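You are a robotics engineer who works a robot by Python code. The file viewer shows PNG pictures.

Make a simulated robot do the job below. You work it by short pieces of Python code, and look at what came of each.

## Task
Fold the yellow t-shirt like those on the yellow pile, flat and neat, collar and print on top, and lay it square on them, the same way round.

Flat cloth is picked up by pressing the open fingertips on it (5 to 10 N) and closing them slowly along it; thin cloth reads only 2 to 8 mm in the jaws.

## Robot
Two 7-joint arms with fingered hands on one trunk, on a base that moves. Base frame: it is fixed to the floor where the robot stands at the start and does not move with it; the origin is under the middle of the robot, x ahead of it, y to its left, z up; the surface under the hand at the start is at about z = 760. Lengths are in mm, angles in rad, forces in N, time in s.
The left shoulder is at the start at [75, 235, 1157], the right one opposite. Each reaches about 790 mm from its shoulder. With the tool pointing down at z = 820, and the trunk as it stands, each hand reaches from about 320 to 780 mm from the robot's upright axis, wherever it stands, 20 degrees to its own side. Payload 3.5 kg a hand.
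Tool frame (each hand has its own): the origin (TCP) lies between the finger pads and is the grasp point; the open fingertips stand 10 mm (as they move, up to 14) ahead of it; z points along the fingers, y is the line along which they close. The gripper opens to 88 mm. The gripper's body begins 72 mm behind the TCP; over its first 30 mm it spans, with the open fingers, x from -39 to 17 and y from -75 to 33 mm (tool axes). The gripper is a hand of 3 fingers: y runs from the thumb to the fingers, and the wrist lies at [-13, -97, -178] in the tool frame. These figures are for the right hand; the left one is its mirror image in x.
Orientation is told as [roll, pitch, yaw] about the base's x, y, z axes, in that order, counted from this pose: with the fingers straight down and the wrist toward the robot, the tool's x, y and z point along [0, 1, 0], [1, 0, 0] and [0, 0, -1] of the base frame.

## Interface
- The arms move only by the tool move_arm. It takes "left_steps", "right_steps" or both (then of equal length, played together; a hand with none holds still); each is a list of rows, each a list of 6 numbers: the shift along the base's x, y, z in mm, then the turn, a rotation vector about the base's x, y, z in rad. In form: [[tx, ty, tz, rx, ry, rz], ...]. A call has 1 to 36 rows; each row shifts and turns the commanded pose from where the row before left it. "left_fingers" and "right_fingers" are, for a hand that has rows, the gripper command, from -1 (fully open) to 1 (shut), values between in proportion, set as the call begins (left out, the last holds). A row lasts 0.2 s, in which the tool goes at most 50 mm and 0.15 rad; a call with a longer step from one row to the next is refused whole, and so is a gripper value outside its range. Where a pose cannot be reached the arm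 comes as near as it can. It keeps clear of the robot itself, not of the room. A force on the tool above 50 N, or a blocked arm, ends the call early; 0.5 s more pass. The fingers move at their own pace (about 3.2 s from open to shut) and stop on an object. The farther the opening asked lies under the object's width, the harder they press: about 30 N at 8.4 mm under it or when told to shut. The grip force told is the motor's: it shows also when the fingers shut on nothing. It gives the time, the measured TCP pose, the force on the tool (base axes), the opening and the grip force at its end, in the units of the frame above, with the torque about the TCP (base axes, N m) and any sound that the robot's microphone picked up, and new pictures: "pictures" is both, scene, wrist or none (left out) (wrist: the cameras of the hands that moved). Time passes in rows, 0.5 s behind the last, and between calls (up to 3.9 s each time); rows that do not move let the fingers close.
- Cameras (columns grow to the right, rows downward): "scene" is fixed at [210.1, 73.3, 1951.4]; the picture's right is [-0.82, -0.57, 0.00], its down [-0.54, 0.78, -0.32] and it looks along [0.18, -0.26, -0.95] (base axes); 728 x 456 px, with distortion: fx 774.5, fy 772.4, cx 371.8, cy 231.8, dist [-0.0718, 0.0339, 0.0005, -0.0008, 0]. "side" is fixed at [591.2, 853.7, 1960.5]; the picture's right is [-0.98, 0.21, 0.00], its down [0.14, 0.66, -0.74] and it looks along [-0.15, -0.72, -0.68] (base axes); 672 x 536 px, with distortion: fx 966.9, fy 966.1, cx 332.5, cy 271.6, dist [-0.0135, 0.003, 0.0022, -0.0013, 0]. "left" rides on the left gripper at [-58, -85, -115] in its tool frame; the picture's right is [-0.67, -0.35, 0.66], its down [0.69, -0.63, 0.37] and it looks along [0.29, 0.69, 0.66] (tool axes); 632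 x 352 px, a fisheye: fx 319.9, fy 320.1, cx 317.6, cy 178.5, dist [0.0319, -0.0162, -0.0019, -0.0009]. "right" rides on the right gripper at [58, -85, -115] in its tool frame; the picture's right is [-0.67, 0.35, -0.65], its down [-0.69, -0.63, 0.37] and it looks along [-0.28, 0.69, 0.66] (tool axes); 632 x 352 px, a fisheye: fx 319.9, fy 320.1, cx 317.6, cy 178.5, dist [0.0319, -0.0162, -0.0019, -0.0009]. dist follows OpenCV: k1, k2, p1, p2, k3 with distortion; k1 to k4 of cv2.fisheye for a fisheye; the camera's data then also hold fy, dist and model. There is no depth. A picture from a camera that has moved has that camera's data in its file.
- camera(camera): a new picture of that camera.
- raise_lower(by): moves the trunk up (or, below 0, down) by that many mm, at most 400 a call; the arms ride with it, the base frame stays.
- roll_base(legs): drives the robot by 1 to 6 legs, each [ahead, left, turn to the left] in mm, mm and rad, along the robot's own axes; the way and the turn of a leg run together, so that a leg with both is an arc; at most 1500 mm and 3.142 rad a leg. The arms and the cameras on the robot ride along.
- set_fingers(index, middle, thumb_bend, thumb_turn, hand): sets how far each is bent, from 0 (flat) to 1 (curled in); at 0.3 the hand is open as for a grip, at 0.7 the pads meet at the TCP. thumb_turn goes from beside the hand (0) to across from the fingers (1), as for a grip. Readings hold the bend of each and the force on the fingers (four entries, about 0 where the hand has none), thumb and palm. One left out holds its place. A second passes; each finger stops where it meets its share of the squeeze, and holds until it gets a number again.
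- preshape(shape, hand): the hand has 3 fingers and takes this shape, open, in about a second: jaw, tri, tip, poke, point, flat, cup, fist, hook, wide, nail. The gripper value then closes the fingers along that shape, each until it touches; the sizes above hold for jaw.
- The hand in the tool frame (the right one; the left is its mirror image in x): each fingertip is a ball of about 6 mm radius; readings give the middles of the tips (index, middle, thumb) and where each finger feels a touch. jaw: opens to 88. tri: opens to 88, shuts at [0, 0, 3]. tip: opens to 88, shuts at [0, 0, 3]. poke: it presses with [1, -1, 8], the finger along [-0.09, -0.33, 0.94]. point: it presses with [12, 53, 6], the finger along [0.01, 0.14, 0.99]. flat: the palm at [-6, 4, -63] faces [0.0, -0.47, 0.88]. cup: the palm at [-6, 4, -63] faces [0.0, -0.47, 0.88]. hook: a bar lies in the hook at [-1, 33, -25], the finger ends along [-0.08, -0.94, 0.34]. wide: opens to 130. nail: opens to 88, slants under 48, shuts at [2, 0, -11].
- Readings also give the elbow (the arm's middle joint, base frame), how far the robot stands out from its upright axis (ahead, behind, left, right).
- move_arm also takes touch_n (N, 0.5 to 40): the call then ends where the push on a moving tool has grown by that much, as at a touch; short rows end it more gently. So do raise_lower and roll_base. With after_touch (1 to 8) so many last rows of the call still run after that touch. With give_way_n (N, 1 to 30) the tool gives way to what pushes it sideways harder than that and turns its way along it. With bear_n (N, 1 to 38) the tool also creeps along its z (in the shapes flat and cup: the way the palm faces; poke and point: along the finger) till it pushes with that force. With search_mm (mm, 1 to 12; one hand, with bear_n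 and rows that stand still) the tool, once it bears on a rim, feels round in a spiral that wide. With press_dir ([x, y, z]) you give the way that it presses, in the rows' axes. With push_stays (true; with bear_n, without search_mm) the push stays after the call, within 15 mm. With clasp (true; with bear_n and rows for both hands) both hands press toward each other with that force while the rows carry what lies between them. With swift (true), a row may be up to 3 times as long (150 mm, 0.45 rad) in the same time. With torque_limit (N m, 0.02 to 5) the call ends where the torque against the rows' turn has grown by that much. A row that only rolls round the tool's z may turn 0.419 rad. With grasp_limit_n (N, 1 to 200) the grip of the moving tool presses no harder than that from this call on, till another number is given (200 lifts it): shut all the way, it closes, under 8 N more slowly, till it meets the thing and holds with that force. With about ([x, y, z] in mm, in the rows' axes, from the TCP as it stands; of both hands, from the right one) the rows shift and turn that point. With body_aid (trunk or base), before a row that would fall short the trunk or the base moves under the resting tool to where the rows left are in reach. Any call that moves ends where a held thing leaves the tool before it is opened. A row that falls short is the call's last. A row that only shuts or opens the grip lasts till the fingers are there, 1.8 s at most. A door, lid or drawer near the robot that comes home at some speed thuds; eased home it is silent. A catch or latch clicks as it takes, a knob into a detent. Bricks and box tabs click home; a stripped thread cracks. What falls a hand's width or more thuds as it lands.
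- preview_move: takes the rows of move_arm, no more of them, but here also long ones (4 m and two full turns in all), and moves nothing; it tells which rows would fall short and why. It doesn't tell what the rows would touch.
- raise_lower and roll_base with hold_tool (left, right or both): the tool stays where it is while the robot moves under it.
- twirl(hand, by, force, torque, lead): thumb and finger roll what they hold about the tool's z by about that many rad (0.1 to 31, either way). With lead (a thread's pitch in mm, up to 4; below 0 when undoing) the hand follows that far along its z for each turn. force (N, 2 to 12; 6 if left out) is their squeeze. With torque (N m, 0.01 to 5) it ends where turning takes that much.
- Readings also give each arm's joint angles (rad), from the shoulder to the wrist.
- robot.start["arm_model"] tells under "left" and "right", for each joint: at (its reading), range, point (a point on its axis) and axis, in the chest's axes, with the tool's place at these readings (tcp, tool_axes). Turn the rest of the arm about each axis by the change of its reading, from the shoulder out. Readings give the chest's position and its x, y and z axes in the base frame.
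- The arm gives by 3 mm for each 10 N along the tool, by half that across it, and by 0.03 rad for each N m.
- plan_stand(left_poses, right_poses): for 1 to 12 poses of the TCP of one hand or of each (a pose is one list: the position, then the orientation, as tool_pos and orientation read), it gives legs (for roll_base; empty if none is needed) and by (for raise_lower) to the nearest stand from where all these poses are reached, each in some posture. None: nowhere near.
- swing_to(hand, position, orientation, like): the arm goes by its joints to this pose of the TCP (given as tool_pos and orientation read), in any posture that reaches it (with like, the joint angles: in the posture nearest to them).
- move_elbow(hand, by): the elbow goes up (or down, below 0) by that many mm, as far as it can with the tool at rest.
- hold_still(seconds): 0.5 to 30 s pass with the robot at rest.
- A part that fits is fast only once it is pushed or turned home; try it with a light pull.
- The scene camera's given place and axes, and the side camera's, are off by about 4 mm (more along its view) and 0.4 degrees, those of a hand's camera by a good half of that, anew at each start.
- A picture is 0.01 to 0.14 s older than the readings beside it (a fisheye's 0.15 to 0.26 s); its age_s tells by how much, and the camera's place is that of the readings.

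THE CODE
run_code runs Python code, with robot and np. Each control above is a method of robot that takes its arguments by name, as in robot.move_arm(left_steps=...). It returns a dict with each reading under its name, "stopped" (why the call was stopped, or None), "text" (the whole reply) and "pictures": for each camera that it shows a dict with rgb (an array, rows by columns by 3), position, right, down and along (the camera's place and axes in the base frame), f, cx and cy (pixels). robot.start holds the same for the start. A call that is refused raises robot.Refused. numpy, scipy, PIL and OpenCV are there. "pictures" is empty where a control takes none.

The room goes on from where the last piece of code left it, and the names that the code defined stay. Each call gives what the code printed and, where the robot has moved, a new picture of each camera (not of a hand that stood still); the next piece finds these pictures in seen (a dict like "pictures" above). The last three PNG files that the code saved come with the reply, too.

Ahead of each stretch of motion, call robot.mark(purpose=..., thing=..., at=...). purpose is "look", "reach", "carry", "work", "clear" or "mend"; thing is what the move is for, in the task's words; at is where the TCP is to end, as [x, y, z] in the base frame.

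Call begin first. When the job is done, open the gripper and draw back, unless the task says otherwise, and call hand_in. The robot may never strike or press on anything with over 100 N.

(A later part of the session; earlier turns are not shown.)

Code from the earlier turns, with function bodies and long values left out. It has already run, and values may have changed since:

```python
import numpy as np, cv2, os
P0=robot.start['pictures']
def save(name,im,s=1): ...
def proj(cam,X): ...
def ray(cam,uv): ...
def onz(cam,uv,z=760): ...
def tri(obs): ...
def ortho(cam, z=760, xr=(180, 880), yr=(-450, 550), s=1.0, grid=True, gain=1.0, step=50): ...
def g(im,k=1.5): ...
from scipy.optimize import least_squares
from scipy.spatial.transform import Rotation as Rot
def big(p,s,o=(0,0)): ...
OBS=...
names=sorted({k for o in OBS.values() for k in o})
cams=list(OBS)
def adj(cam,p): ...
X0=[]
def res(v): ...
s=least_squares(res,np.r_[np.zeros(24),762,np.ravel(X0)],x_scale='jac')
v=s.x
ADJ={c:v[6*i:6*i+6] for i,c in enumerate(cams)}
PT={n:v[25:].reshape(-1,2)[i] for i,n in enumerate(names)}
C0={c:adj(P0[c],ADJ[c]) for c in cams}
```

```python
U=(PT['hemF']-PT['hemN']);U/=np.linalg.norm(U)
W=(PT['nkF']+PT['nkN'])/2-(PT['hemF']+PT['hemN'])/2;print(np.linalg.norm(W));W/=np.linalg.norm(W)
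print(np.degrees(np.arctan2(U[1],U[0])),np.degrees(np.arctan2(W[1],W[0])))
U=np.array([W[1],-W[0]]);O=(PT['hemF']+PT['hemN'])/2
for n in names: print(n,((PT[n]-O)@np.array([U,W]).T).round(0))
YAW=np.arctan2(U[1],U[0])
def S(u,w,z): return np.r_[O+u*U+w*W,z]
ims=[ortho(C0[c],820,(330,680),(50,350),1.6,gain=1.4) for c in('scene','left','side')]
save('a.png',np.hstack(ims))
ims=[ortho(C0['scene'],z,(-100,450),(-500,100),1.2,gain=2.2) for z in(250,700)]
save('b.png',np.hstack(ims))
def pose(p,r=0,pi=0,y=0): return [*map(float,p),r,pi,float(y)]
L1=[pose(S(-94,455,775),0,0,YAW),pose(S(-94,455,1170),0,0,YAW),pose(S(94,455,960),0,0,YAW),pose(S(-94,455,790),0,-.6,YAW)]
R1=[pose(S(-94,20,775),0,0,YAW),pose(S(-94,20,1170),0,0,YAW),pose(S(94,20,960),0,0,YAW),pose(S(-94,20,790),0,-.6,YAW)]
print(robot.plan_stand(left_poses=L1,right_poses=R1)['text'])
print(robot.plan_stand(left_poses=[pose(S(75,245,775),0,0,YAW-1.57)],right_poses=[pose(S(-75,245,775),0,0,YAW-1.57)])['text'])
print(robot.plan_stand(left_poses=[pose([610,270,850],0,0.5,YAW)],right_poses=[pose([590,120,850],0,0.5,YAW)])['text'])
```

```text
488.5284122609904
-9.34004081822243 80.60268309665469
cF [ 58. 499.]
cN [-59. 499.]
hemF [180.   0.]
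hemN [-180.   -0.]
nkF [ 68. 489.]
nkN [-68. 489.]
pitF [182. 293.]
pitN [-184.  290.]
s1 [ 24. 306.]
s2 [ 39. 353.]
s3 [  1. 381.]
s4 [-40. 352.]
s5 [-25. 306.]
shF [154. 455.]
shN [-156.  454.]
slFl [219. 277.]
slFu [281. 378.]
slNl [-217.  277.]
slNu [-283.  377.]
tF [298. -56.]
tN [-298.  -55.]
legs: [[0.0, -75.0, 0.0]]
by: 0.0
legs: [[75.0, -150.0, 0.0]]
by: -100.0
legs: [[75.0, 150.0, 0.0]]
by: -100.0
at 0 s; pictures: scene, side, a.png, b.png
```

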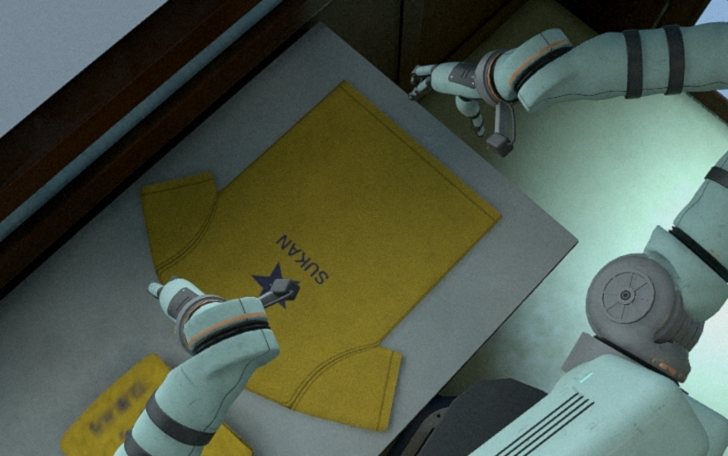

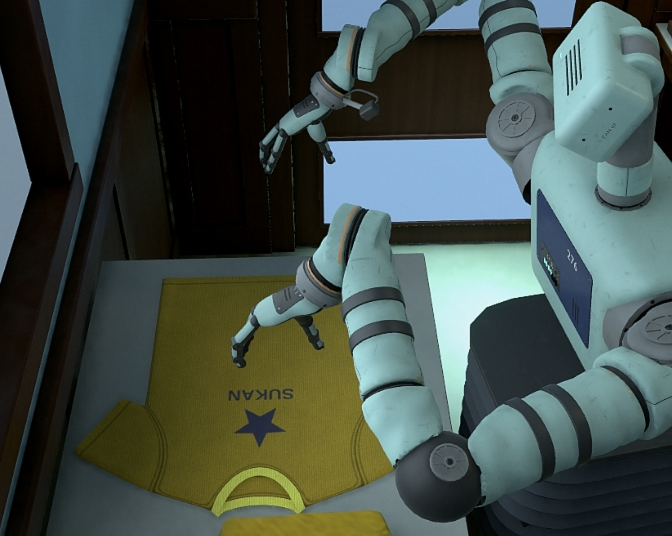

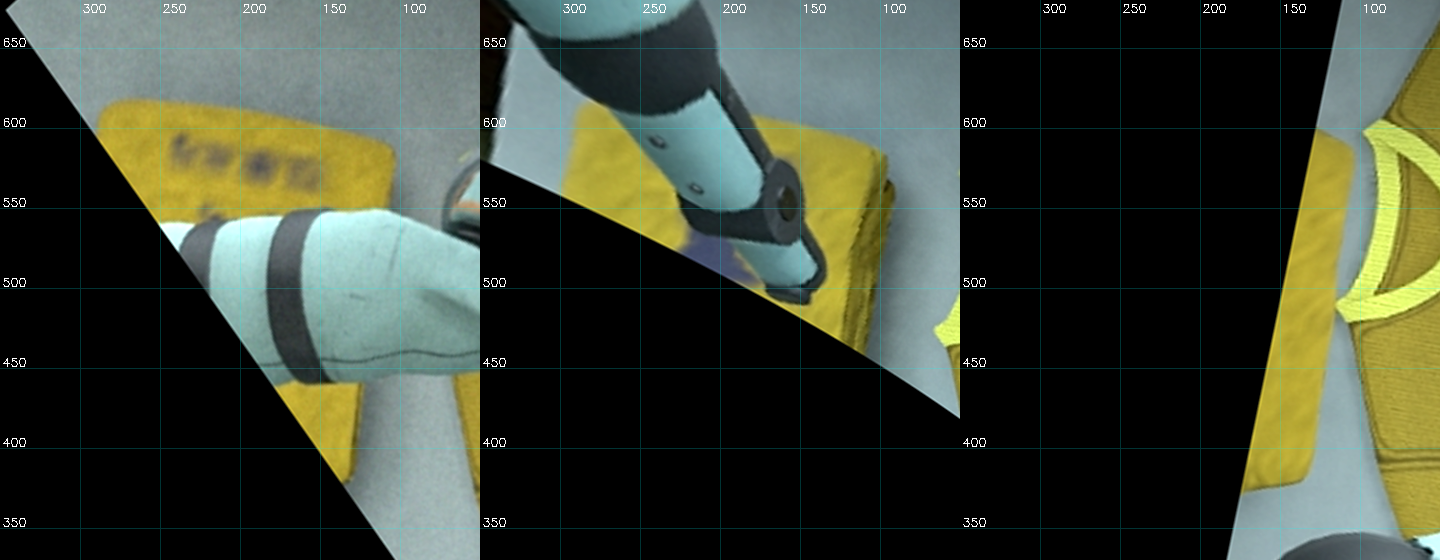

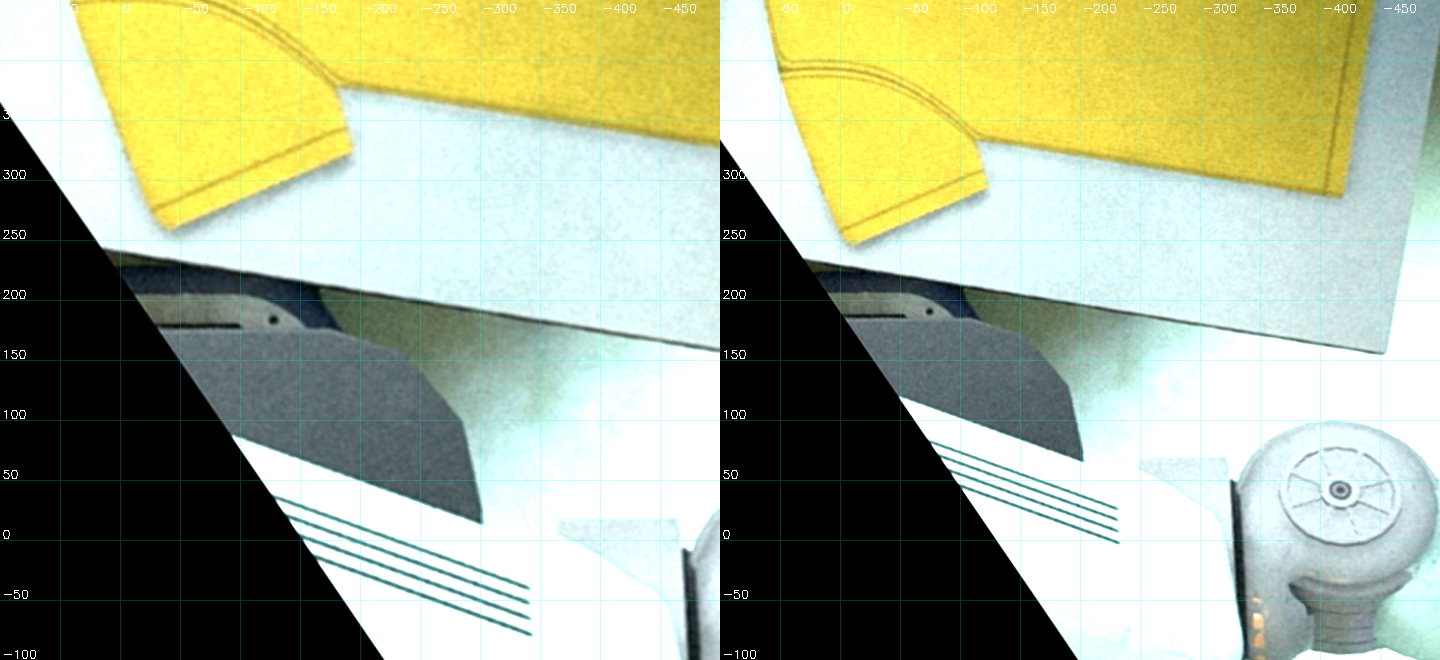

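```python
from scipy.spatial.transform import Slerp
def RM(o): return Rot.from_euler('xyz',o)
ST=dict(robot.start)
def upd(r):
    for k,v in r.items():
        if k!='pictures': ST[k]=v
    return r
def cur(h): return np.r_[ST[h+'_tool_pos'],ST[h+'_orientation']].astype(float)
def rows_of(poses):
    out=[]
    for a,b in zip(poses[:-1],poses[1:]):
        out.append([*map(float,np.array(b[:3])-np.array(a[:3])),*map(float,(RM(b[3:])*RM(a[3:]).inv()).as_rotvec())])
    return out
def SP(u,w,z,roll=0,pitch=0,yaw=0): return np.r_[S(u,w,z),roll,pitch,YAW+yaw]
def emu(p,w0,u0=-528,head=None):
    # pose as it would be for the robot standing at (u0,w0), squared to the table
    head=YAW if head is None else head
    b=S(u0,w0,0);q=np.array(p,float);Rz=Rot.from_euler('z',-head)
    q[:3]=Rz.apply(q[:3]-b)+[-5.7,-.4,0];q[5]-=head
    return q
def pv(L=None,R=None,f=lambda p:p):
    kw={}
    if L is not None: kw['left_steps']=rows_of([cur('left')]+[f(p) for p in L])
    if R is not None: kw['right_steps']=rows_of([cur('right')]+[f(p) for p in R])
    try: return robot.preview_move(**kw)['text']
    except robot.Refused as e: return 'REF '+str(e)
def step1(w,un):
    return [SP(-95,w,850),SP(-95,w,772),SP(-95,w,900),SP(un-10,w,1140),SP(un+190,w,945),SP(un,w,785,0,-.55)]
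for un in(-180,-140,-100):
    print('here',un,pv(step1(455,un),step1(18,un)))
    print('w245',un,pv(step1(455,un),step1(18,un),lambda p:emu(p,245)))
```

```text
here -180 right hand would fall short: row 4, 5 (row 4: joint 2, 4 at its end (1 is at the shoulder); short by 190.0 mm and 0.017 rad; another posture of the arm reaches the last pose; with body_aid the robot looks for a place from which the rows are in reach)
left fingertips at the last pose, as now bent (base frame): [[396.0, 46.0, 810.0], [400.0, 60.0, 810.0], [314.0, 65.0, 759.0]]
right fingertips at the last pose, as now bent (base frame): [[327.0, -375.0, 811.0], [326.0, -389.0, 810.0], [242.0, -366.0, 760.0]]
w245 -180 left hand would fall short: row 4, 5 (row 4: joint 4 at its end (1 is at the shoulder); short by 188.0 mm and 0.0 rad; another posture of the arm reaches the last pose; with body_aid the robot looks for a place from which the rows are in reach)
right hand would fall short: row 4, 5 (row 4: joint 4 at its end (1 is at the shoulder); short by 182.0 mm and 0.0 rad; another posture of the arm reaches the last pose; with body_aid the robot looks for a place from which the rows are in reach)
left fingertips at the last pose, as now bent (base frame): [[384.0, 206.0, 810.0], [385.0, 220.0, 810.0], [299.0, 211.0, 759.0]]
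right fingertips at the last pose, as now bent (base frame): [[384.0, -221.0, 811.0], [385.0, -235.0, 810.0], [299.0, -226.0, 760.0]]
here -140 right hand would fall short: row 4 (row 4: joint 2, 4 at its end (1 is at the shoulder); short by 123.0 mm and 0.0 rad; another posture of the arm reaches the last pose; with body_aid the robot looks for a place from which the rows are in reach)
left fingertips at the last pose, as now bent (base frame): [[436.0, 40.0, 810.0], [440.0, 53.0, 810.0], [353.0, 59.0, 759.0]]
right fingertips at the last pose, as now bent (base frame): [[366.0, -382.0, 811.0], [365.0, -396.0, 810.0], [282.0, -373.0, 760.0]]
w245 -140 every row is in reach
left fingertips at the last pose, as now bent (base frame): [[424.0, 206.0, 810.0], [425.0, 220.0, 810.0], [339.0, 211.0, 759.0]]
right fingertips at the last pose, as now bent (base frame): [[424.0, -221.0, 811.0], [425.0, -235.0, 810.0], [339.0, -226.0, 760.0]]
here -100 every row is in reach
left fingertips at the last pose, as now bent (base frame): [[475.0, 33.0, 810.0], [479.0, 47.0, 810.0], [393.0, 52.0, 759.0]]
right fingertips at the last pose, as now bent (base frame): [[406.0, -388.0, 811.0], [405.0, -402.0, 810.0], [321.0, -379.0, 760.0]]
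w245 -100 every row is in reach
left fingertips at the last pose, as now bent (base frame): [[464.0, 206.0, 810.0], [465.0, 220.0, 810.0], [379.0, 211.0, 759.0]]
right fingertips at the last pose, as now bent (base frame): [[464.0, -221.0, 811.0], [465.0, -235.0, 810.0], [379.0, -226.0, 760.0]]
at 0 s; pictures: scene, side
```

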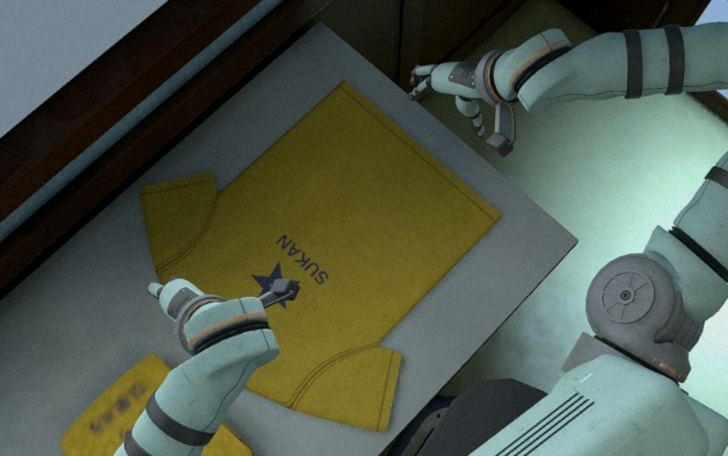

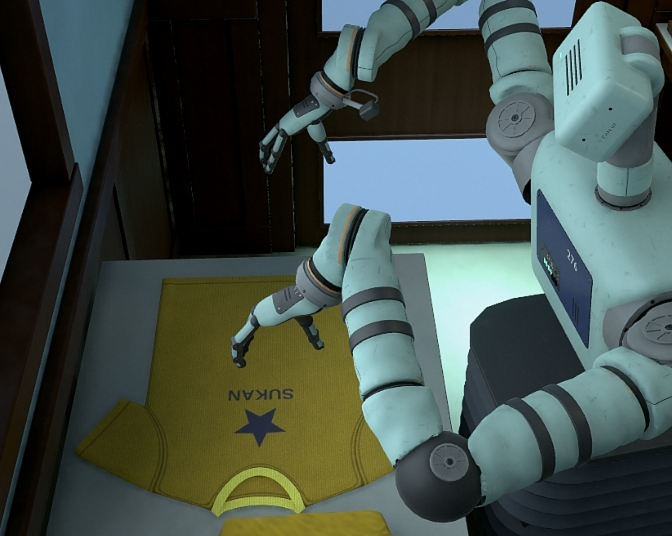

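```python
def short(t): return ' | '.join(l[:150] for l in t.split('\n') if 'fingertips' not in l)
def two(c,z,yaw,half=75,roll=.25,pitch=0):
    # both hands side by side about centre c=(u,w); yaw relative to table
    d=np.array([-np.sin(yaw),np.cos(yaw)])
    out=[]
    for sg in(1,-1):
        p=np.array(c)+sg*half*d
        R=Rot.from_euler('z',YAW+yaw)*Rot.from_euler('y',pitch)*Rot.from_euler('x',-sg*roll)
        out.append(np.r_[S(*p,z),R.as_euler('xyz')])
    return out
for uc in(-5,-45):
  for rot in(0,.35,.6):
    for w0,head in((339,0.),(245,None),(300,None)):
        y=-np.pi/2+rot
        seq=[two((uc,230),900,y),two((uc,230),775,y),two((uc,260),1060,y)]
        print(uc,rot,w0,short(pv([s[0] for s in seq],[s[1] for s in seq],lambda p:emu(p,w0,head=head))))
print()
for w0 in(339,450,520,600):
    seq=[two((-170,629),1080,0),two((-60,629),940,0),two((40,629),850,0,pitch=.5)]
    print(w0,short(pv([s[0] for s in seq],[s[1] for s in seq],lambda p:emu(p,w0))))
```

```text
-5 0 339 left hand would fall short: row 1, 2, 3 (row 1: the arm is stretched; short by 57.0 mm and 0.349 rad; no clear posture reaches the last pose from here | right hand would fall short: row 1, 2, 3 (row 1: joint 2, 7 at its end (1 is at the shoulder); short by 112.0 mm and 0.82 rad; the last pose is in rea
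-5 0 245 left hand would fall short: row 1, 2, 3 (row 1: the arm is stretched; short by 5.0 mm and 0.035 rad; another posture of the arm reaches the last pose; | right hand would fall short: row 1, 2, 3 (row 1: joint 4, 7 at its end (1 is at the shoulder); short by 217.0 mm and 0.908 rad; the last pose is in re
-5 0 300 left hand would fall short: row 1, 2, 3 (row 1: the arm is stretched; short by 15.0 mm and 0.122 rad; the last pose is in reach with the trunk moved b | right hand would fall short: row 1, 2, 3 (row 1: joint 4, 7 at its end (1 is at the shoulder); short by 179.0 mm and 0.855 rad; the last pose is in re
-5 0.35 339 left hand would fall short: row 1, 2, 3 (row 1: the arm is stretched; short by 21.0 mm and 0.105 rad; the last pose is in reach with the trunk moved b | right hand would fall short: row 1, 2, 3 (row 1: joint 2, 7 at its end (1 is at the shoulder); short by 80.0 mm and 0.506 rad; another posture of the 
-5 0.35 245 right hand would fall short: row 1, 2, 3 (row 1: joint 7 at its end (1 is at the shoulder); short by 169.0 mm and 0.593 rad; the last pose is in reach
-5 0.35 300 left hand would fall short: row 2 (row 2: the arm is stretched; short by 14.0 mm and 0.0 rad; another posture of the arm reaches the last pose; with b | right hand would fall short: row 1, 2, 3 (row 1: joint 7 at its end (1 is at the shoulder); short by 136.0 mm and 0.541 rad; the last pose is in reach
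-5 0.6 339 left hand would fall short: row 2 (row 2: the arm is stretched; short by 53.0 mm and 0.0 rad; another posture of the arm reaches the last pose; with b | right hand would fall short: row 1, 2, 3 (row 1: joint 4, 7 at its end (1 is at the shoulder); short by 57.0 mm and 0.332 rad; another posture of the 
-5 0.6 245 right hand would fall short: row 1, 2, 3 (row 1: joint 7 at its end (1 is at the shoulder); short by 128.0 mm and 0.367 rad; the last pose is in reach
-5 0.6 300 right hand would fall short: row 1, 2, 3 (row 1: joint 7 at its end (1 is at the shoulder); short by 92.0 mm and 0.297 rad; the last pose is in reach 
-45 0 339 left hand would fall short: row 1, 2, 3 (row 1: the arm is stretched; short by 31.0 mm and 0.192 rad; no clear posture reaches the last pose from here | right hand would fall short: row 1, 2, 3 (row 1: joint 2, 7 at its end (1 is at the shoulder); short by 120.0 mm and 0.855 rad; another posture of the
-45 0 245 right hand would fall short: row 1, 2, 3 (row 1: joint 1, 2, 7 at its end (1 is at the shoulder); short by 205.0 mm and 0.855 rad; the last pose is in
-45 0 300 left hand would fall short: row 2, 3 (row 2: the arm is stretched; short by 60.0 mm and 0.0 rad; another posture of the arm reaches the last pose; wit | right hand would fall short: row 1, 2, 3 (row 1: joint 2, 7 at its end (1 is at the shoulder); short by 168.0 mm and 0.803 rad; the last pose is in re
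-45 0.35 339 left hand would fall short: row 2, 3 (row 2: the arm is stretched; short by 69.0 mm and 0.0 rad; another posture of the arm reaches the last pose; wit | right hand would fall short: row 1, 2, 3 (row 1: joint 2, 4, 7 at its end (1 is at the shoulder); short by 90.0 mm and 0.559 rad; another posture of t
-45 0.35 245 right hand would fall short: row 1, 2, 3 (row 1: joint 1, 2 at its end (1 is at the shoulder); short by 170.0 mm and 0.593 rad; the last pose is in re
-45 0.35 300 right hand would fall short: row 1, 2, 3 (row 1: joint 1, 2, 7 at its end (1 is at the shoulder); short by 127.0 mm and 0.524 rad; the last pose is in
-45 0.6 339 right hand would fall short: row 1, 2, 3 (row 1: joint 2, 4, 7 at its end (1 is at the shoulder); short by 67.0 mm and 0.367 rad; another posture of t
-45 0.6 245 right hand would fall short: row 1, 2, 3 (row 1: joint 1, 2 at its end (1 is at the shoulder); short by 146.0 mm and 0.419 rad; the last pose is in re
-45 0.6 300 right hand would fall short: row 1, 2, 3 (row 1: joint 1, 2 at its end (1 is at the shoulder); short by 102.0 mm and 0.332 rad; the last pose is in re

339 right hand would fall short: row 1, 2, 3 (row 1: joint 2 at its end (1 is at the shoulder); short by 313.0 mm and 0.14 rad; no clear posture reaches t
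450 left hand would fall short: row 1 (row 1: joint 4 at its end (1 is at the shoulder); short by 45.0 mm and 0.035 rad; another posture of the arm reache | right hand would fall short: row 1, 2, 3 (row 1: joint 2 at its end (1 is at the shoulder); short by 195.0 mm and 0.105 rad; the last pose is in reach
520 left hand would fall short: row 1, 2 (row 1: joint 4 at its end (1 is at the shoulder); short by 46.0 mm and 0.052 rad; another posture of the arm rea | right hand would fall short: row 1, 2, 3 (row 1: joint 2 at its end (1 is at the shoulder); short by 119.0 mm and 0.087 rad; the last pose is in reach
600 left hand would fall short: row 1, 2 (row 1: joint 4 at its end (1 is at the shoulder); short by 20.0 mm and 0.035 rad; another posture of the arm rea | right hand would fall short: row 1, 2, 3 (row 1: joint 2 at its end (1 is at the shoulder); short by 27.0 mm and 0.017 rad; another posture of the arm
at 0 s; pictures: scene, side
```

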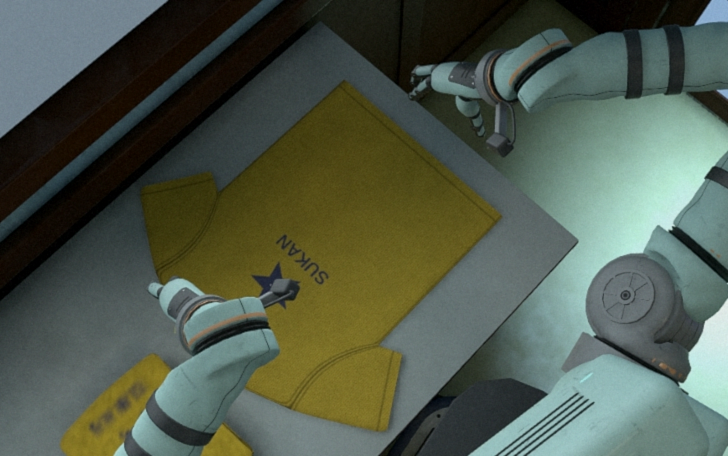

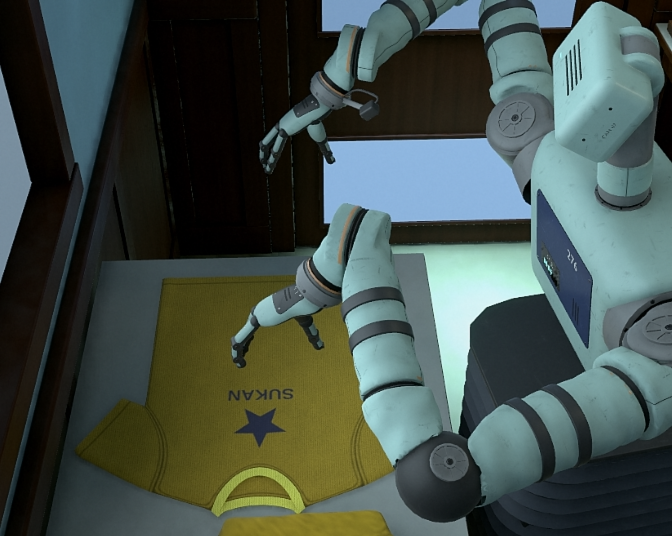

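```python
AM=robot.start['arm_model']
def rodr(a,t):
    K=np.array([[0,-a[2],a[1]],[a[2],0,-a[0]],[-a[1],a[0],0]]);return np.eye(3)+np.sin(t)*K+(1-np.cos(t))*K@K
MOD={h:dict(at=np.array(m['at']),rg=np.array(m['range']),P=np.array(m['point']),A=np.array(m['axis'])/np.linalg.norm(m['axis'],axis=1)[:,None],t=np.array(m['tcp']),T=np.array(m['tool_axes']).T) for h,m in AM.items()}
R0=np.array([[0,1,0],[1,0,0],[0,0,-1.]]).T
def fk(h,q):
    m=MOD[h];R=np.eye(3);t=np.zeros(3);ax=[];pt=[]
    for i in range(7):
        a=R@m['A'][i];p=R@m['P'][i]+t;ax.append(a);pt.append(p)
        Q=rodr(a,q[i]-m['at'][i]);R=Q@R;t=Q@(t-p)+p
    return R@m['t']+t,R@m['T'],np.array(ax),np.array(pt)
CH0=(np.array(robot.start['chest position']),np.array(robot.start['chest axes']).T)
def chest(w0=None,u0=-528,head=None,dz=0):
    if w0 is None: return (CH0[0]+[0,0,dz],CH0[1])
    head=YAW if head is None else head
    Rz=Rot.from_euler('z',head).as_matrix()
    return (S(u0,w0,0)+Rz@(CH0[0]-[-5.7,-.4,0])+[0,0,dz],Rz@CH0[1])
def ik(h,p,q0,ch,it=60,mar=.05):
    m=MOD[h];tp=ch[1].T@(p[:3]-ch[0]);TR=ch[1].T@RM(p[3:]).as_matrix()@R0
    q=np.array(q0,float);lo=m['rg'][:,0]+mar;hi=m['rg'][:,1]-mar;mid=(lo+hi)/2;hw=(hi-lo)/2
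    for k in range(it):
        x,R,ax,pt=fk(h,q)
        E=TR@R.T;e=np.r_[(tp-x)/300,cv2.Rodrigues(E)[0].ravel()]
        J=np.r_[np.cross(ax,x-pt).T/300,ax.T]
        Jp=J.T@np.linalg.inv(J@J.T+1e-3*np.eye(6))
        z=(q-mid)/hw
        dq=Jp@e+((np.eye(7)-np.linalg.pinv(J)@J)@(-.3*z**7) if k<it-8 else 0)
        dq*=min(1,.3/max(1e-9,abs(dq).max()));q=np.clip(q+dq,lo,hi)
    x,R,ax,pt=fk(h,q)
    return q,np.linalg.norm(tp-x)+300*np.linalg.norm(cv2.Rodrigues(TR@R.T)[0]),pt@ch[1].T+ch[0]
Q0={h:np.array(robot.start[h+'_joint angles']) for h in('left','right')}
ch=chest(0)
for h,ys in(('right',(-250,-150,-50,50)),('left',(250,100,0,-100))):
  for ahead in(400,500,600):
    for y in ys:
        s=''
        for z in(775,1060):
            q,e,_=ik(h,SP(ahead-528,y,z),Q0[h],ch);rng=[]
            for sg in(-1,1):
                qq=q;a=0
                while abs(a)<3.1 and e<3:
                    q2,e2,_=ik(h,SP(ahead-528,y,z,yaw=a+sg*.175),qq,ch,it=20)
                    if e2>3:break
                    qq=q2;a+=sg*.175
                rng.append(round(np.degrees(a)))
            s+=f' z{z} {rng if e<3 else None}'
        print(h,ahead,y,s)
```

```text
right 400 -250  z775 [-90, 180] z1060 None
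right 400 -150  z775 [-70, 180] z1060 None
right 400 -50  z775 [-60, 180] z1060 [-70, 130]
right 400 50  z775 [-40, 180] z1060 [-60, 150]
right 500 -250  z775 [-110, 180] z1060 [-90, 100]
right 500 -150  z775 [-80, 180] z1060 [-90, 120]
right 500 -50  z775 [-70, 180] z1060 [-70, 130]
right 500 50  z775 [-50, 140] z1060 [-60, 140]
right 600 -250  z775 [-110, 90] z1060 [-100, 110]
right 600 -150  z775 [-100, 100] z1060 [-90, 120]
right 600 -50  z775 [-70, 90] z1060 [-80, 110]
right 600 50  z775 [-40, 80] z1060 [-60, 100]
left 400 250  z775 [-180, 90] z1060 None
left 400 100  z775 [-180, 60] z1060 [-130, 80]
left 400 0  z775 [-180, 50] z1060 [-140, 60]
left 400 -100  z775 [-180, 30] z1060 [-150, 50]
left 500 250  z775 [-180, 110] z1060 [-100, 90]
left 500 100  z775 [-180, 70] z1060 [-120, 80]
left 500 0  z775 [-150, 60] z1060 [-130, 70]
left 500 -100  z775 [-120, 50] z1060 [-140, 60]
left 600 250  z775 [-90, 110] z1060 [-110, 100]
left 600 100  z775 [-100, 80] z1060 [-120, 80]
left 600 0  z775 [-90, 50] z1060 [-110, 70]
left 600 -100  z775 [-70, 20] z1060 [-90, 40]
at 0 s; pictures: none, as the robot has not moved
```

```python
ims=[]
for z in(650,750,850):
    a=ortho(C0['scene'],z,(0,300),(-300,200),1.0,gain=2.5);b=ortho(C0['side'],z,(0,300),(-300,200),1.0,gain=2.5)
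    ims.append(np.vstack([a,b]))
save('a.png',np.hstack(ims))
save('b.png',g(P0['side']['rgb'][250:536,400:672],2.5),3)
```

```text
at 0 s; pictures: a.png, b.png
```

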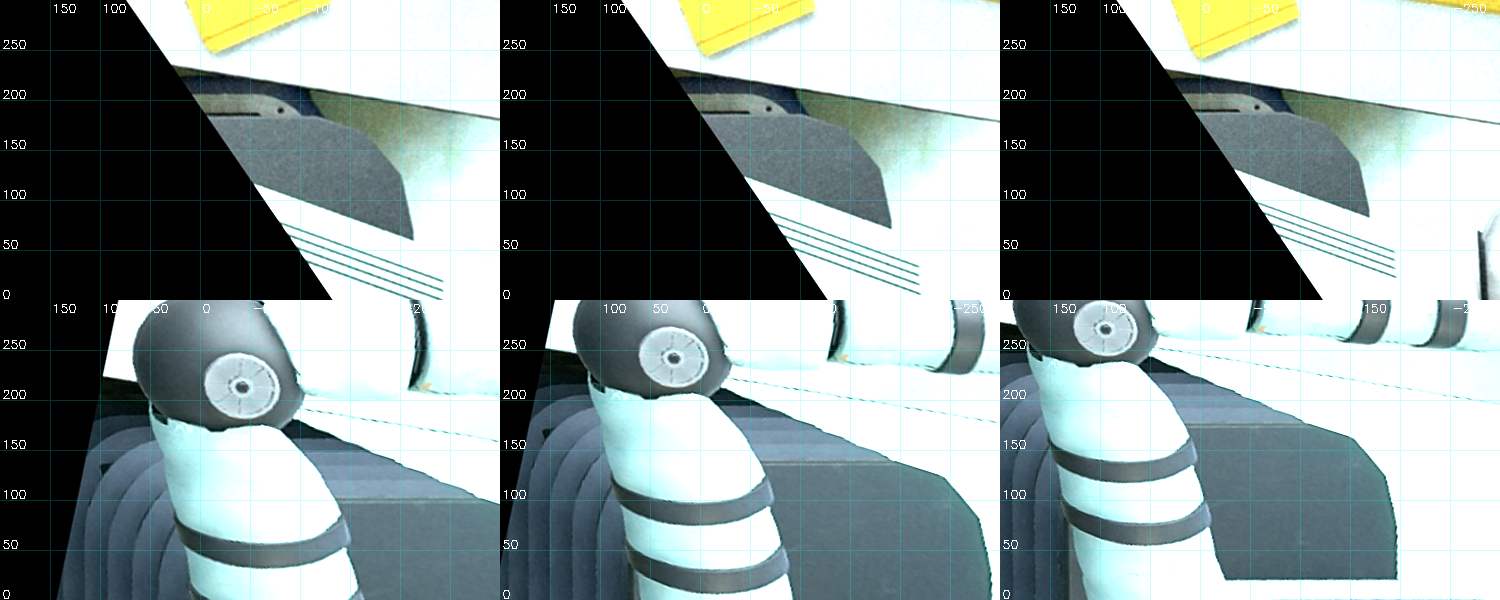

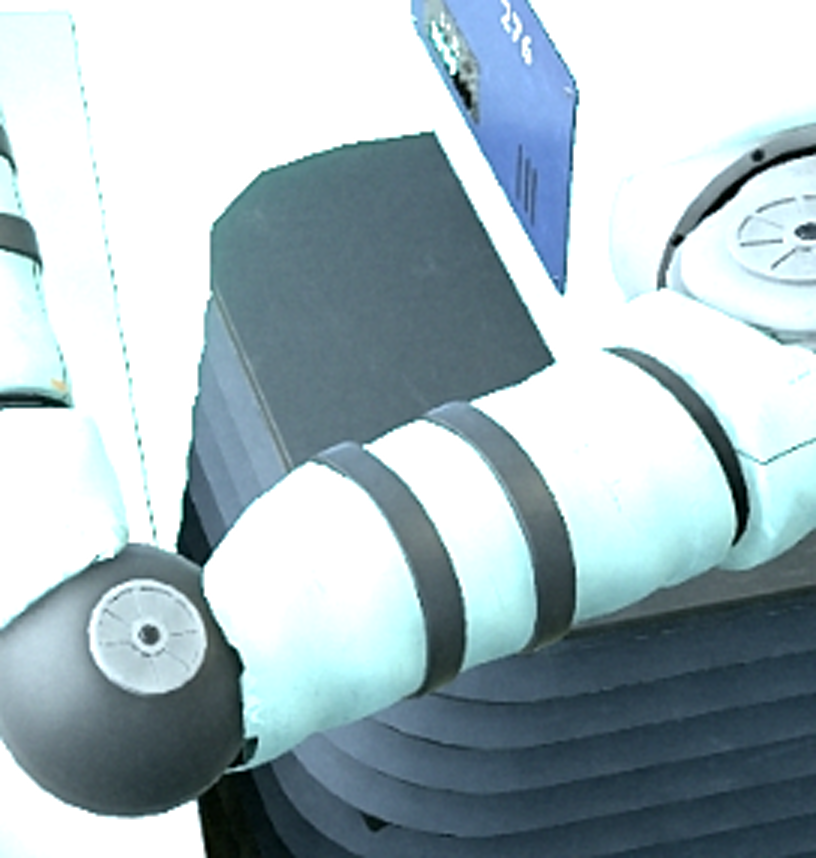

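```python
def two(c,z,yaw,half=75,roll=.15,pitch=0,toe=(0,0)):
    d=np.array([-np.sin(yaw),np.cos(yaw)]);out=[]
    for sg,t in((1,toe[0]),(-1,toe[1])):
        p=np.array(c)+sg*half*d
        R=Rot.from_euler('z',YAW+yaw)*Rot.from_euler('y',pitch)*Rot.from_euler('z',-sg*t)*Rot.from_euler('x',-sg*roll)
        out.append(np.r_[S(*p,z),R.as_euler('xyz')])
    return out
def lerp(a,b,t):
    a=np.array(a,float);b=np.array(b,float)
    return np.r_[a[:3]+(b[:3]-a[:3])*t,(Rot.from_rotvec((RM(b[3:])*RM(a[3:]).inv()).as_rotvec()*t)*RM(a[3:])).as_euler('xyz')]
def track(h,ps,ch,q=None,n=4):
    q=Q0[h] if q is None else q
    x,R,_,_=fk(h,q);p0=np.r_[ch[1]@x+ch[0],Rot.from_matrix(ch[1]@R@R0.T).as_euler('xyz')]
    es=[]
    for p in ps:
        for t in np.linspace(0,1,n+1)[1:]:
            q,e,pt=ik(h,lerp(p0,p,t),q,ch,it=16,mar=.12)
        es.append(round(e));p0=p
    return es,q
def camgap(l,r):
    return np.linalg.norm(l[:3]+RM(l[3:]).apply(R0@[-58,-85,-115])-r[:3]-RM(r[3:]).apply(R0@[58,-85,-115]))
toe=(.15,.25);roll=.12
print('camgap',camgap(*two((0,0),800,0,toe=toe,roll=roll)))
for dz in(0,-60):
  for hd in(-15,-25,-35):
    for wb in(340,400,460,520):
        ch=chest(wb,-555,YAW+np.radians(hd),dz)
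        seq=[two((-5,245),z,-np.pi/2,toe=toe,roll=roll) for z in(880,772,1075)]
        el,ql=track('left',[s[0] for s in seq],ch);er,qr=track('right',[s[1] for s in seq],ch)
        print(dz,hd,wb,el,er)
for dz in(0,-60):
  for hd in(0,12,25):
    for wb in(480,540,600):
        ch=chest(wb,-555,YAW+np.radians(hd),dz)
        seq=[two((-175,629),1075,0,toe=toe,roll=roll),two((-65,629),945,0,toe=toe,roll=roll),two((35,629),845,0,pitch=.5,toe=toe,roll=roll)]
        el,ql=track('left',[s[0] for s in seq],ch);er,qr=track('right',[s[1] for s in seq],ch)
        print('C',dz,hd,wb,el,er)
```

```text
camgap 97.98834247901094
0 -15 340 [0, 30, 0] [11, 91, 1]
0 -15 400 [20, 51, 19] [30, 128, 0]
0 -15 460 [58, 89, 57] [84, 105, 0]
0 -15 520 [90, 121, 87] [92, 78, 0]
0 -25 340 [0, 0, 0] [12, 46, 0]
0 -25 400 [0, 43, 973] [21, 43, 0]
0 -25 460 [32, 37, 1434] [48, 51, 0]
0 -25 520 [47, 78, 46] [49, 12, 0]
0 -35 340 [0, 0, 0] [9, 117, 0]
0 -35 400 [0, 0, 0] [9, 3, 0]
0 -35 460 [0, 0, 0] [15, 0, 0]
0 -35 520 [0, 27, 0] [0, 0, 179]
-60 -15 340 [0, 18, 1524] [5, 49, 0]
-60 -15 400 [65, 32, 36] [10, 91, 0]
-60 -15 460 [50, 70, 73] [33, 112, 0]
-60 -15 520 [83, 102, 101] [55, 88, 0]
-60 -25 340 [0, 0, 0] [4, 21, 0]
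-60 -25 400 [0, 0, 0] [5, 19, 0]
-60 -25 460 [0, 22, 1500] [16, 26, 0]
-60 -25 520 [39, 59, 61] [23, 37, 0]
-60 -35 340 [0, 0, 0] [0, 38, 0]
-60 -35 400 [0, 0, 0] [0, 10, 0]
-60 -35 460 [0, 0, 0] [0, 3, 0]
-60 -35 520 [0, 7, 29] [0, 0, 0]
C 0 0 480 [81, 0, 0] [0, 0, 0]
C 0 0 540 [94, 0, 0] [0, 0, 0]
C 0 0 600 [68, 0, 0] [6, 0, 0]
C 0 12 480 [0, 0, 0] [0, 0, 0]
C 0 12 540 [0, 0, 0] [38, 0, 0]
C 0 12 600 [0, 0, 0] [115, 0, 0]
C 0 25 480 [0, 0, 48] [57, 0, 0]
C 0 25 540 [0, 0, 49] [157, 0, 0]
C 0 25 600 [0, 0, 61] [200, 0, 218]
C -60 0 480 [14, 0, 0] [0, 0, 0]
C -60 0 540 [27, 0, 0] [0, 0, 0]
C -60 0 600 [4, 0, 0] [0, 0, 0]
C -60 12 480 [0, 0, 0] [0, 0, 0]
C -60 12 540 [0, 0, 0] [0, 0, 0]
C -60 12 600 [0, 0, 0] [48, 0, 0]
C -60 25 480 [0, 0, 38] [0, 0, 0]
C -60 25 540 [0, 0, 39] [84, 0, 0]
C -60 25 600 [0, 0, 46] [134, 39, 0]
at 0 s; pictures: none, as the robot has not moved
```

```python
from scipy.interpolate import CubicSpline, PchipInterpolator
from scipy.spatial.transform import RotationSpline
def path(ps,n,ts=None,ease=(True,True)):
    ps=np.array(ps,float)
    if ts is None:
        d=[np.linalg.norm(b[:3]-a[:3])+150*(RM(b[3:])*RM(a[3:]).inv()).magnitude()+1e-3 for a,b in zip(ps[:-1],ps[1:])]
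        ts=np.r_[0,np.cumsum(d)]
    ts=np.array(ts,float)/ts[-1]
    tt=(np.arange(n)+.5)/n;sp=np.ones(n)
    if ease[0]: sp*=np.sin(np.pi/2*np.minimum(1,tt/.25))
    if ease[1]: sp*=np.sin(np.pi/2*np.minimum(1,(1-tt)/.25))
    s=np.r_[0,np.cumsum(sp)];s/=s[-1]
    P=PchipInterpolator(ts,ps[:,:3])(s)
    Rr=Slerp(ts,Rot.from_euler('xyz',ps[:,3:]))(np.clip(s,0,1)).as_euler('xyz')
    return np.c_[P,Rr]
KEYS=['tool_pos','orientation','wrist_force','width','grasp_force']
def rep(r,hs=('left','right'),extra=()):
    upd(r);print('t',r.get('clock'),'stopped',r['stopped'])
    for h in hs:
        p=np.array(r[h+'_tool_pos']);print(h,'uw',((p[:2]-O)@np.array([U,W]).T).round(1),*[(k,r.get(h+'_'+k)) for k in KEYS+list(extra)])
    t=[l for l in r['text'].split('\n') if not any(l.startswith(x) for x in('left_','right_','clock','chest','stands','trunk','robot x'))]
    print('\n'.join(t))
def go(L=None,R=None,n=10,ts=None,dry=False,ease=(True,True),**kw):
    if L is not None: kw['left_steps']=rows_of(path([cur('left')]+list(L),n,ts,ease))
    if R is not None: kw['right_steps']=rows_of(path([cur('right')]+list(R),n,ts,ease))
    if dry:
        print({k:(np.linalg.norm(np.array(v)[:,:3],axis=1).max().round(1),np.linalg.norm(np.array(v)[:,3:],axis=1).max().round(3)) for k,v in kw.items() if k.endswith('steps')})
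        print(robot.preview_move(**{k:v for k,v in kw.items() if k.endswith('steps')})['text']);return
    r=robot.move_arm(**kw);rep(r,extra=('fingertips',));return r
L=[SP(-95,452,795)];R=[SP(-95,18,795)]
robot.mark(purpose='reach',thing='yellow t-shirt, near fold line at shoulder and hem',at=S(-95,452,775).tolist())
r=go(L,R,n=10,left_fingers=-.25,right_fingers=-.25)
```

```text
t 3.1 stopped None
left uw [-96.2 452.9] ('tool_pos', [438.7, 41.4, 796.7]) ('orientation', [0.0, 0.004, -0.162]) ('wrist_force', [0.2, -0.4, 0.4]) ('width', 57.0) ('grasp_force', 0.1) ('fingertips', [[-4.2, 32.8, 4.0], [8.6, 33.4, 3.0], [0.7, -33.6, 3.2]])
right uw [-96.6  18.6] ('tool_pos', [367.4, -387.0, 797.0]) ('orientation', [0.003, 0.0, -0.166]) ('wrist_force', [3.0, -0.8, 1.5]) ('width', 56.8) ('grasp_force', 0.1) ('fingertips', [[4.9, 33.9, 3.5], [-9.0, 33.2, 2.7], [-0.3, -33.7, 2.6]])
left joints allow a turn about the tool's z of: [5.236, -0.873]
right joints allow a turn about the tool's z of: [1.047, -0.524]
at 3 s; pictures: scene, right, left, side
```

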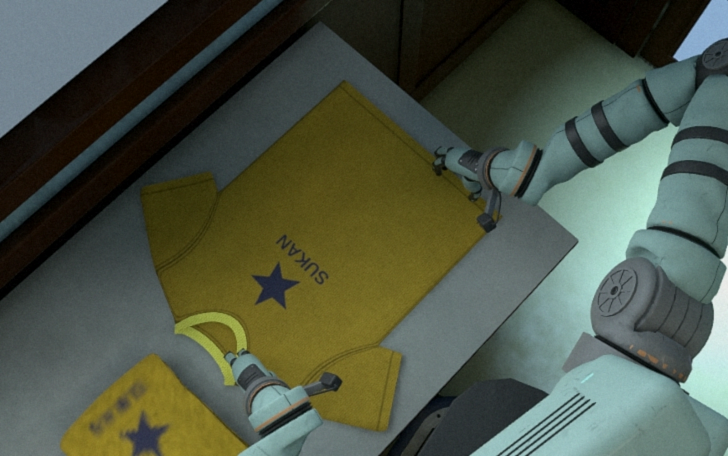

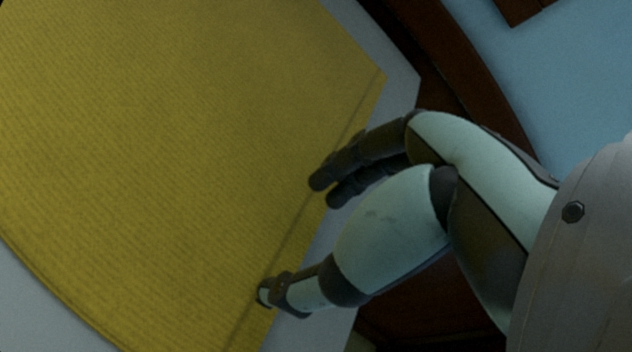

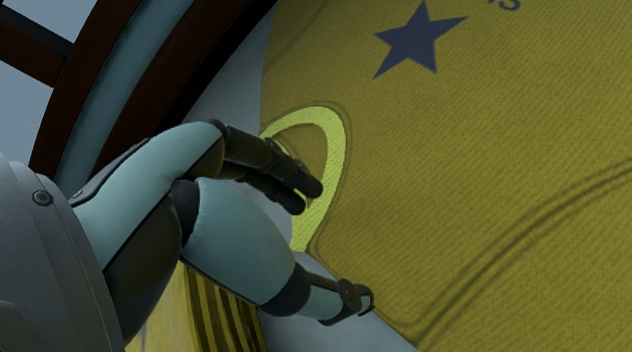

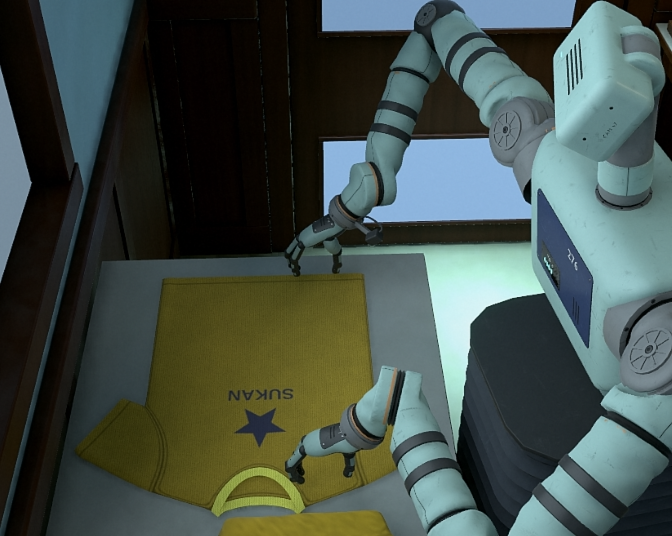

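```python
def CAM(c,src=None):
    cam=(seen if src is None else src)[c]
    if c in('scene','side'): return adj(cam,ADJ[c])
    return cam
def ouw(cam,z=765,ur=(-300,300),wr=(-60,560),s=1.5,gain=1.5,step=50,marks=()):
    us=np.arange(ur[1],ur[0],-1/s);ws=np.arange(wr[1],wr[0],-1/s)
    Wg,Ug=np.meshgrid(ws,us);XY=O+Ug.reshape(-1,1)*U+Wg.reshape(-1,1)*W
    u=proj(cam,np.c_[XY,np.full(len(XY),z)]).reshape(Ug.shape+(2,)).astype(np.float32)
    im=g(cv2.remap(np.ascontiguousarray(cam['rgb']),u[...,0],u[...,1],cv2.INTER_CUBIC),gain)
    ov=im.copy()
    for x in range(int(np.ceil(ur[0]/step)*step),int(ur[1]),step):
        r=int(round((ur[1]-x)*s));cv2.line(ov,(0,r),(im.shape[1],r),(0,255,255),1)
        for t in(im,ov):cv2.putText(t,str(x),(2,r-2),0,0.4,(255,60,60),1)
    for y in range(int(np.ceil(wr[0]/step)*step),int(wr[1]),step):
        c=int(round((wr[1]-y)*s));cv2.line(ov,(c,0),(c,im.shape[0]),(0,255,255),1)
        for t in(im,ov):cv2.putText(t,str(y),(c+2,12),0,0.4,(255,60,60),1)
    im=cv2.addWeighted(im,0.8,ov,0.2,0)
    for m in marks: cv2.circle(im,(int((wr[1]-m[1])*s),int((ur[1]-m[0])*s)),int(6*s),(255,0,0),1)
    return im
def uw(p): return (np.asarray(p)[...,:2]-O)@np.array([U,W]).T
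P1=dict(seen)
a=ouw(CAM('left'),764,(-200,0),(350,550),3,marks=uw(ST['left_fingertips']@(RM(ST['left_orientation']).as_matrix()@R0).T+ST['left_tool_pos']))
b=ouw(CAM('right'),764,(-200,0),(-60,140),3,marks=uw(ST['right_fingertips']@(RM(ST['right_orientation']).as_matrix()@R0).T+ST['right_tool_pos']))
save('a.png',np.hstack([a,b]))
save('b.png',np.hstack([ouw(CAM('scene'),820,(-220,100),(480,780),2.2),ouw(CAM('left'),820,(-220,100),(480,780),2.2)]))
save('c.png',g(seen['left']['rgb'][220:352,100:400],1.8),5)
print(ST['right_joint angles'],ST['left_joint angles'],ST['chest position'])
```

```text
[0.604, 1.71, -1.239, 2.272, 0.452, -0.88, 1.951] [0.92, 0.613, -1.162, 2.007, 0.867, -1.765, 1.854] [15.2, -1.3, 1147.0]
at 3 s; pictures: a.png, b.png, c.png
```

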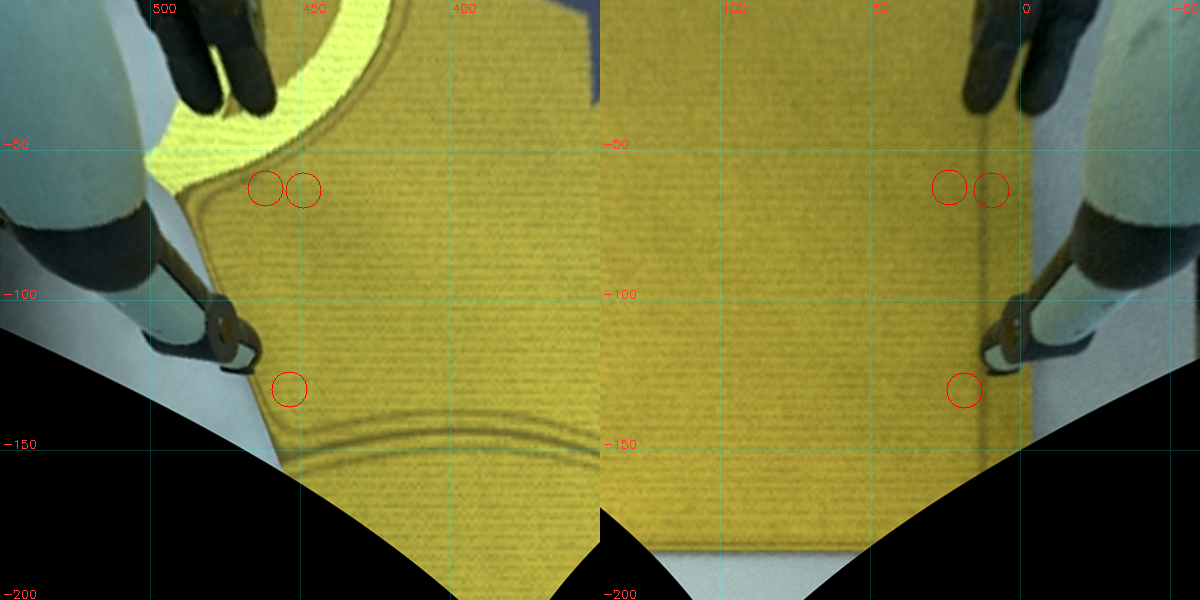

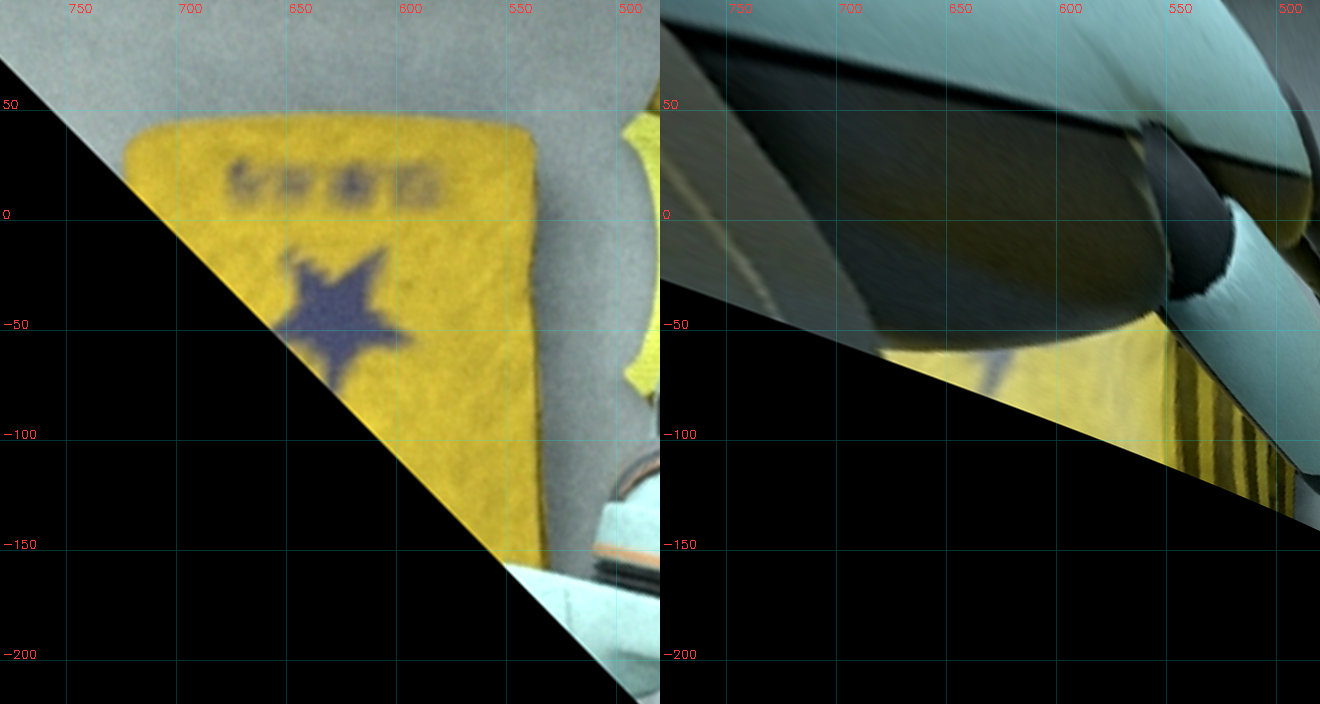

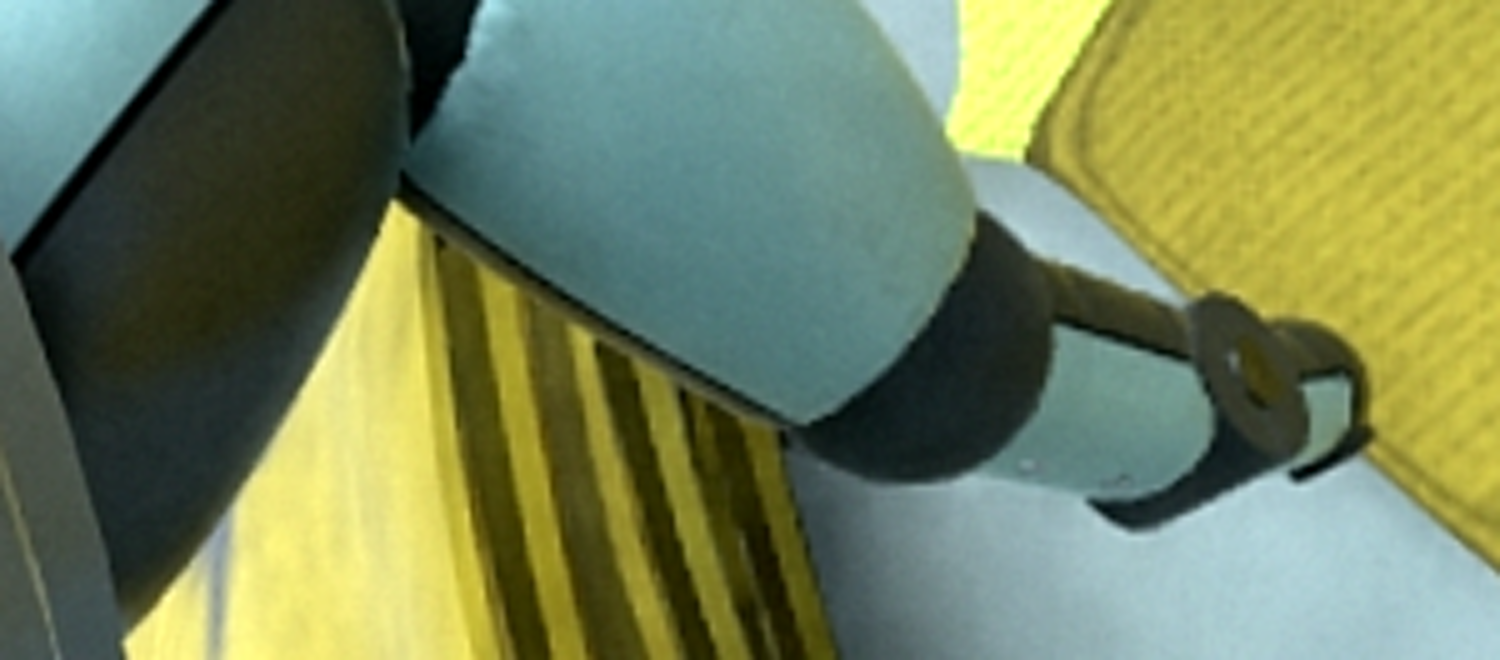

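```python
Z=lambda n:[[0.]*6 for _ in range(n)]
dn=[[0.5,0,-7,0,0,0],[0.5,0,-6,0,0,0],[0,0,-4,0,0,0]]+Z(6)
r=robot.move_arm(left_steps=dn,right_steps=dn,bear_n=7)
rep(r,extra=('fingertips','finger forces'))
```

```text
t 5.2 stopped None
left uw [-94.5 452.3] ('tool_pos', [440.3, 40.6, 770.5]) ('orientation', [0.0, -0.009, -0.162]) ('wrist_force', [2.4, -1.1, 5.4]) ('width', 43.4) ('grasp_force', 1.7) ('fingertips', [[-4.4, 27.5, 4.2], [8.8, 27.7, 3.5], [1.0, -27.3, 1.7]]) ('finger forces', [0.0, 0.0, 0.0, 0.0, 0.1, 0.0])
right uw [-95.2  18.7] ('tool_pos', [368.8, -387.1, 778.9]) ('orientation', [0.005, 0.0, -0.166]) ('wrist_force', [1.7, -1.9, 1.4]) ('width', 56.8) ('grasp_force', 0.0) ('fingertips', [[4.9, 33.9, 3.5], [-9.0, 33.2, 2.7], [-0.3, -33.7, 2.6]]) ('finger forces', [0.1, 0.0, 0.1, 0.0, 0.0, 0.0])
left joints allow a turn about the tool's z of: [1.047, -1.222]
right joints allow a turn about the tool's z of: [1.047, -0.698]
at 5 s; pictures: scene, right, left, side
```

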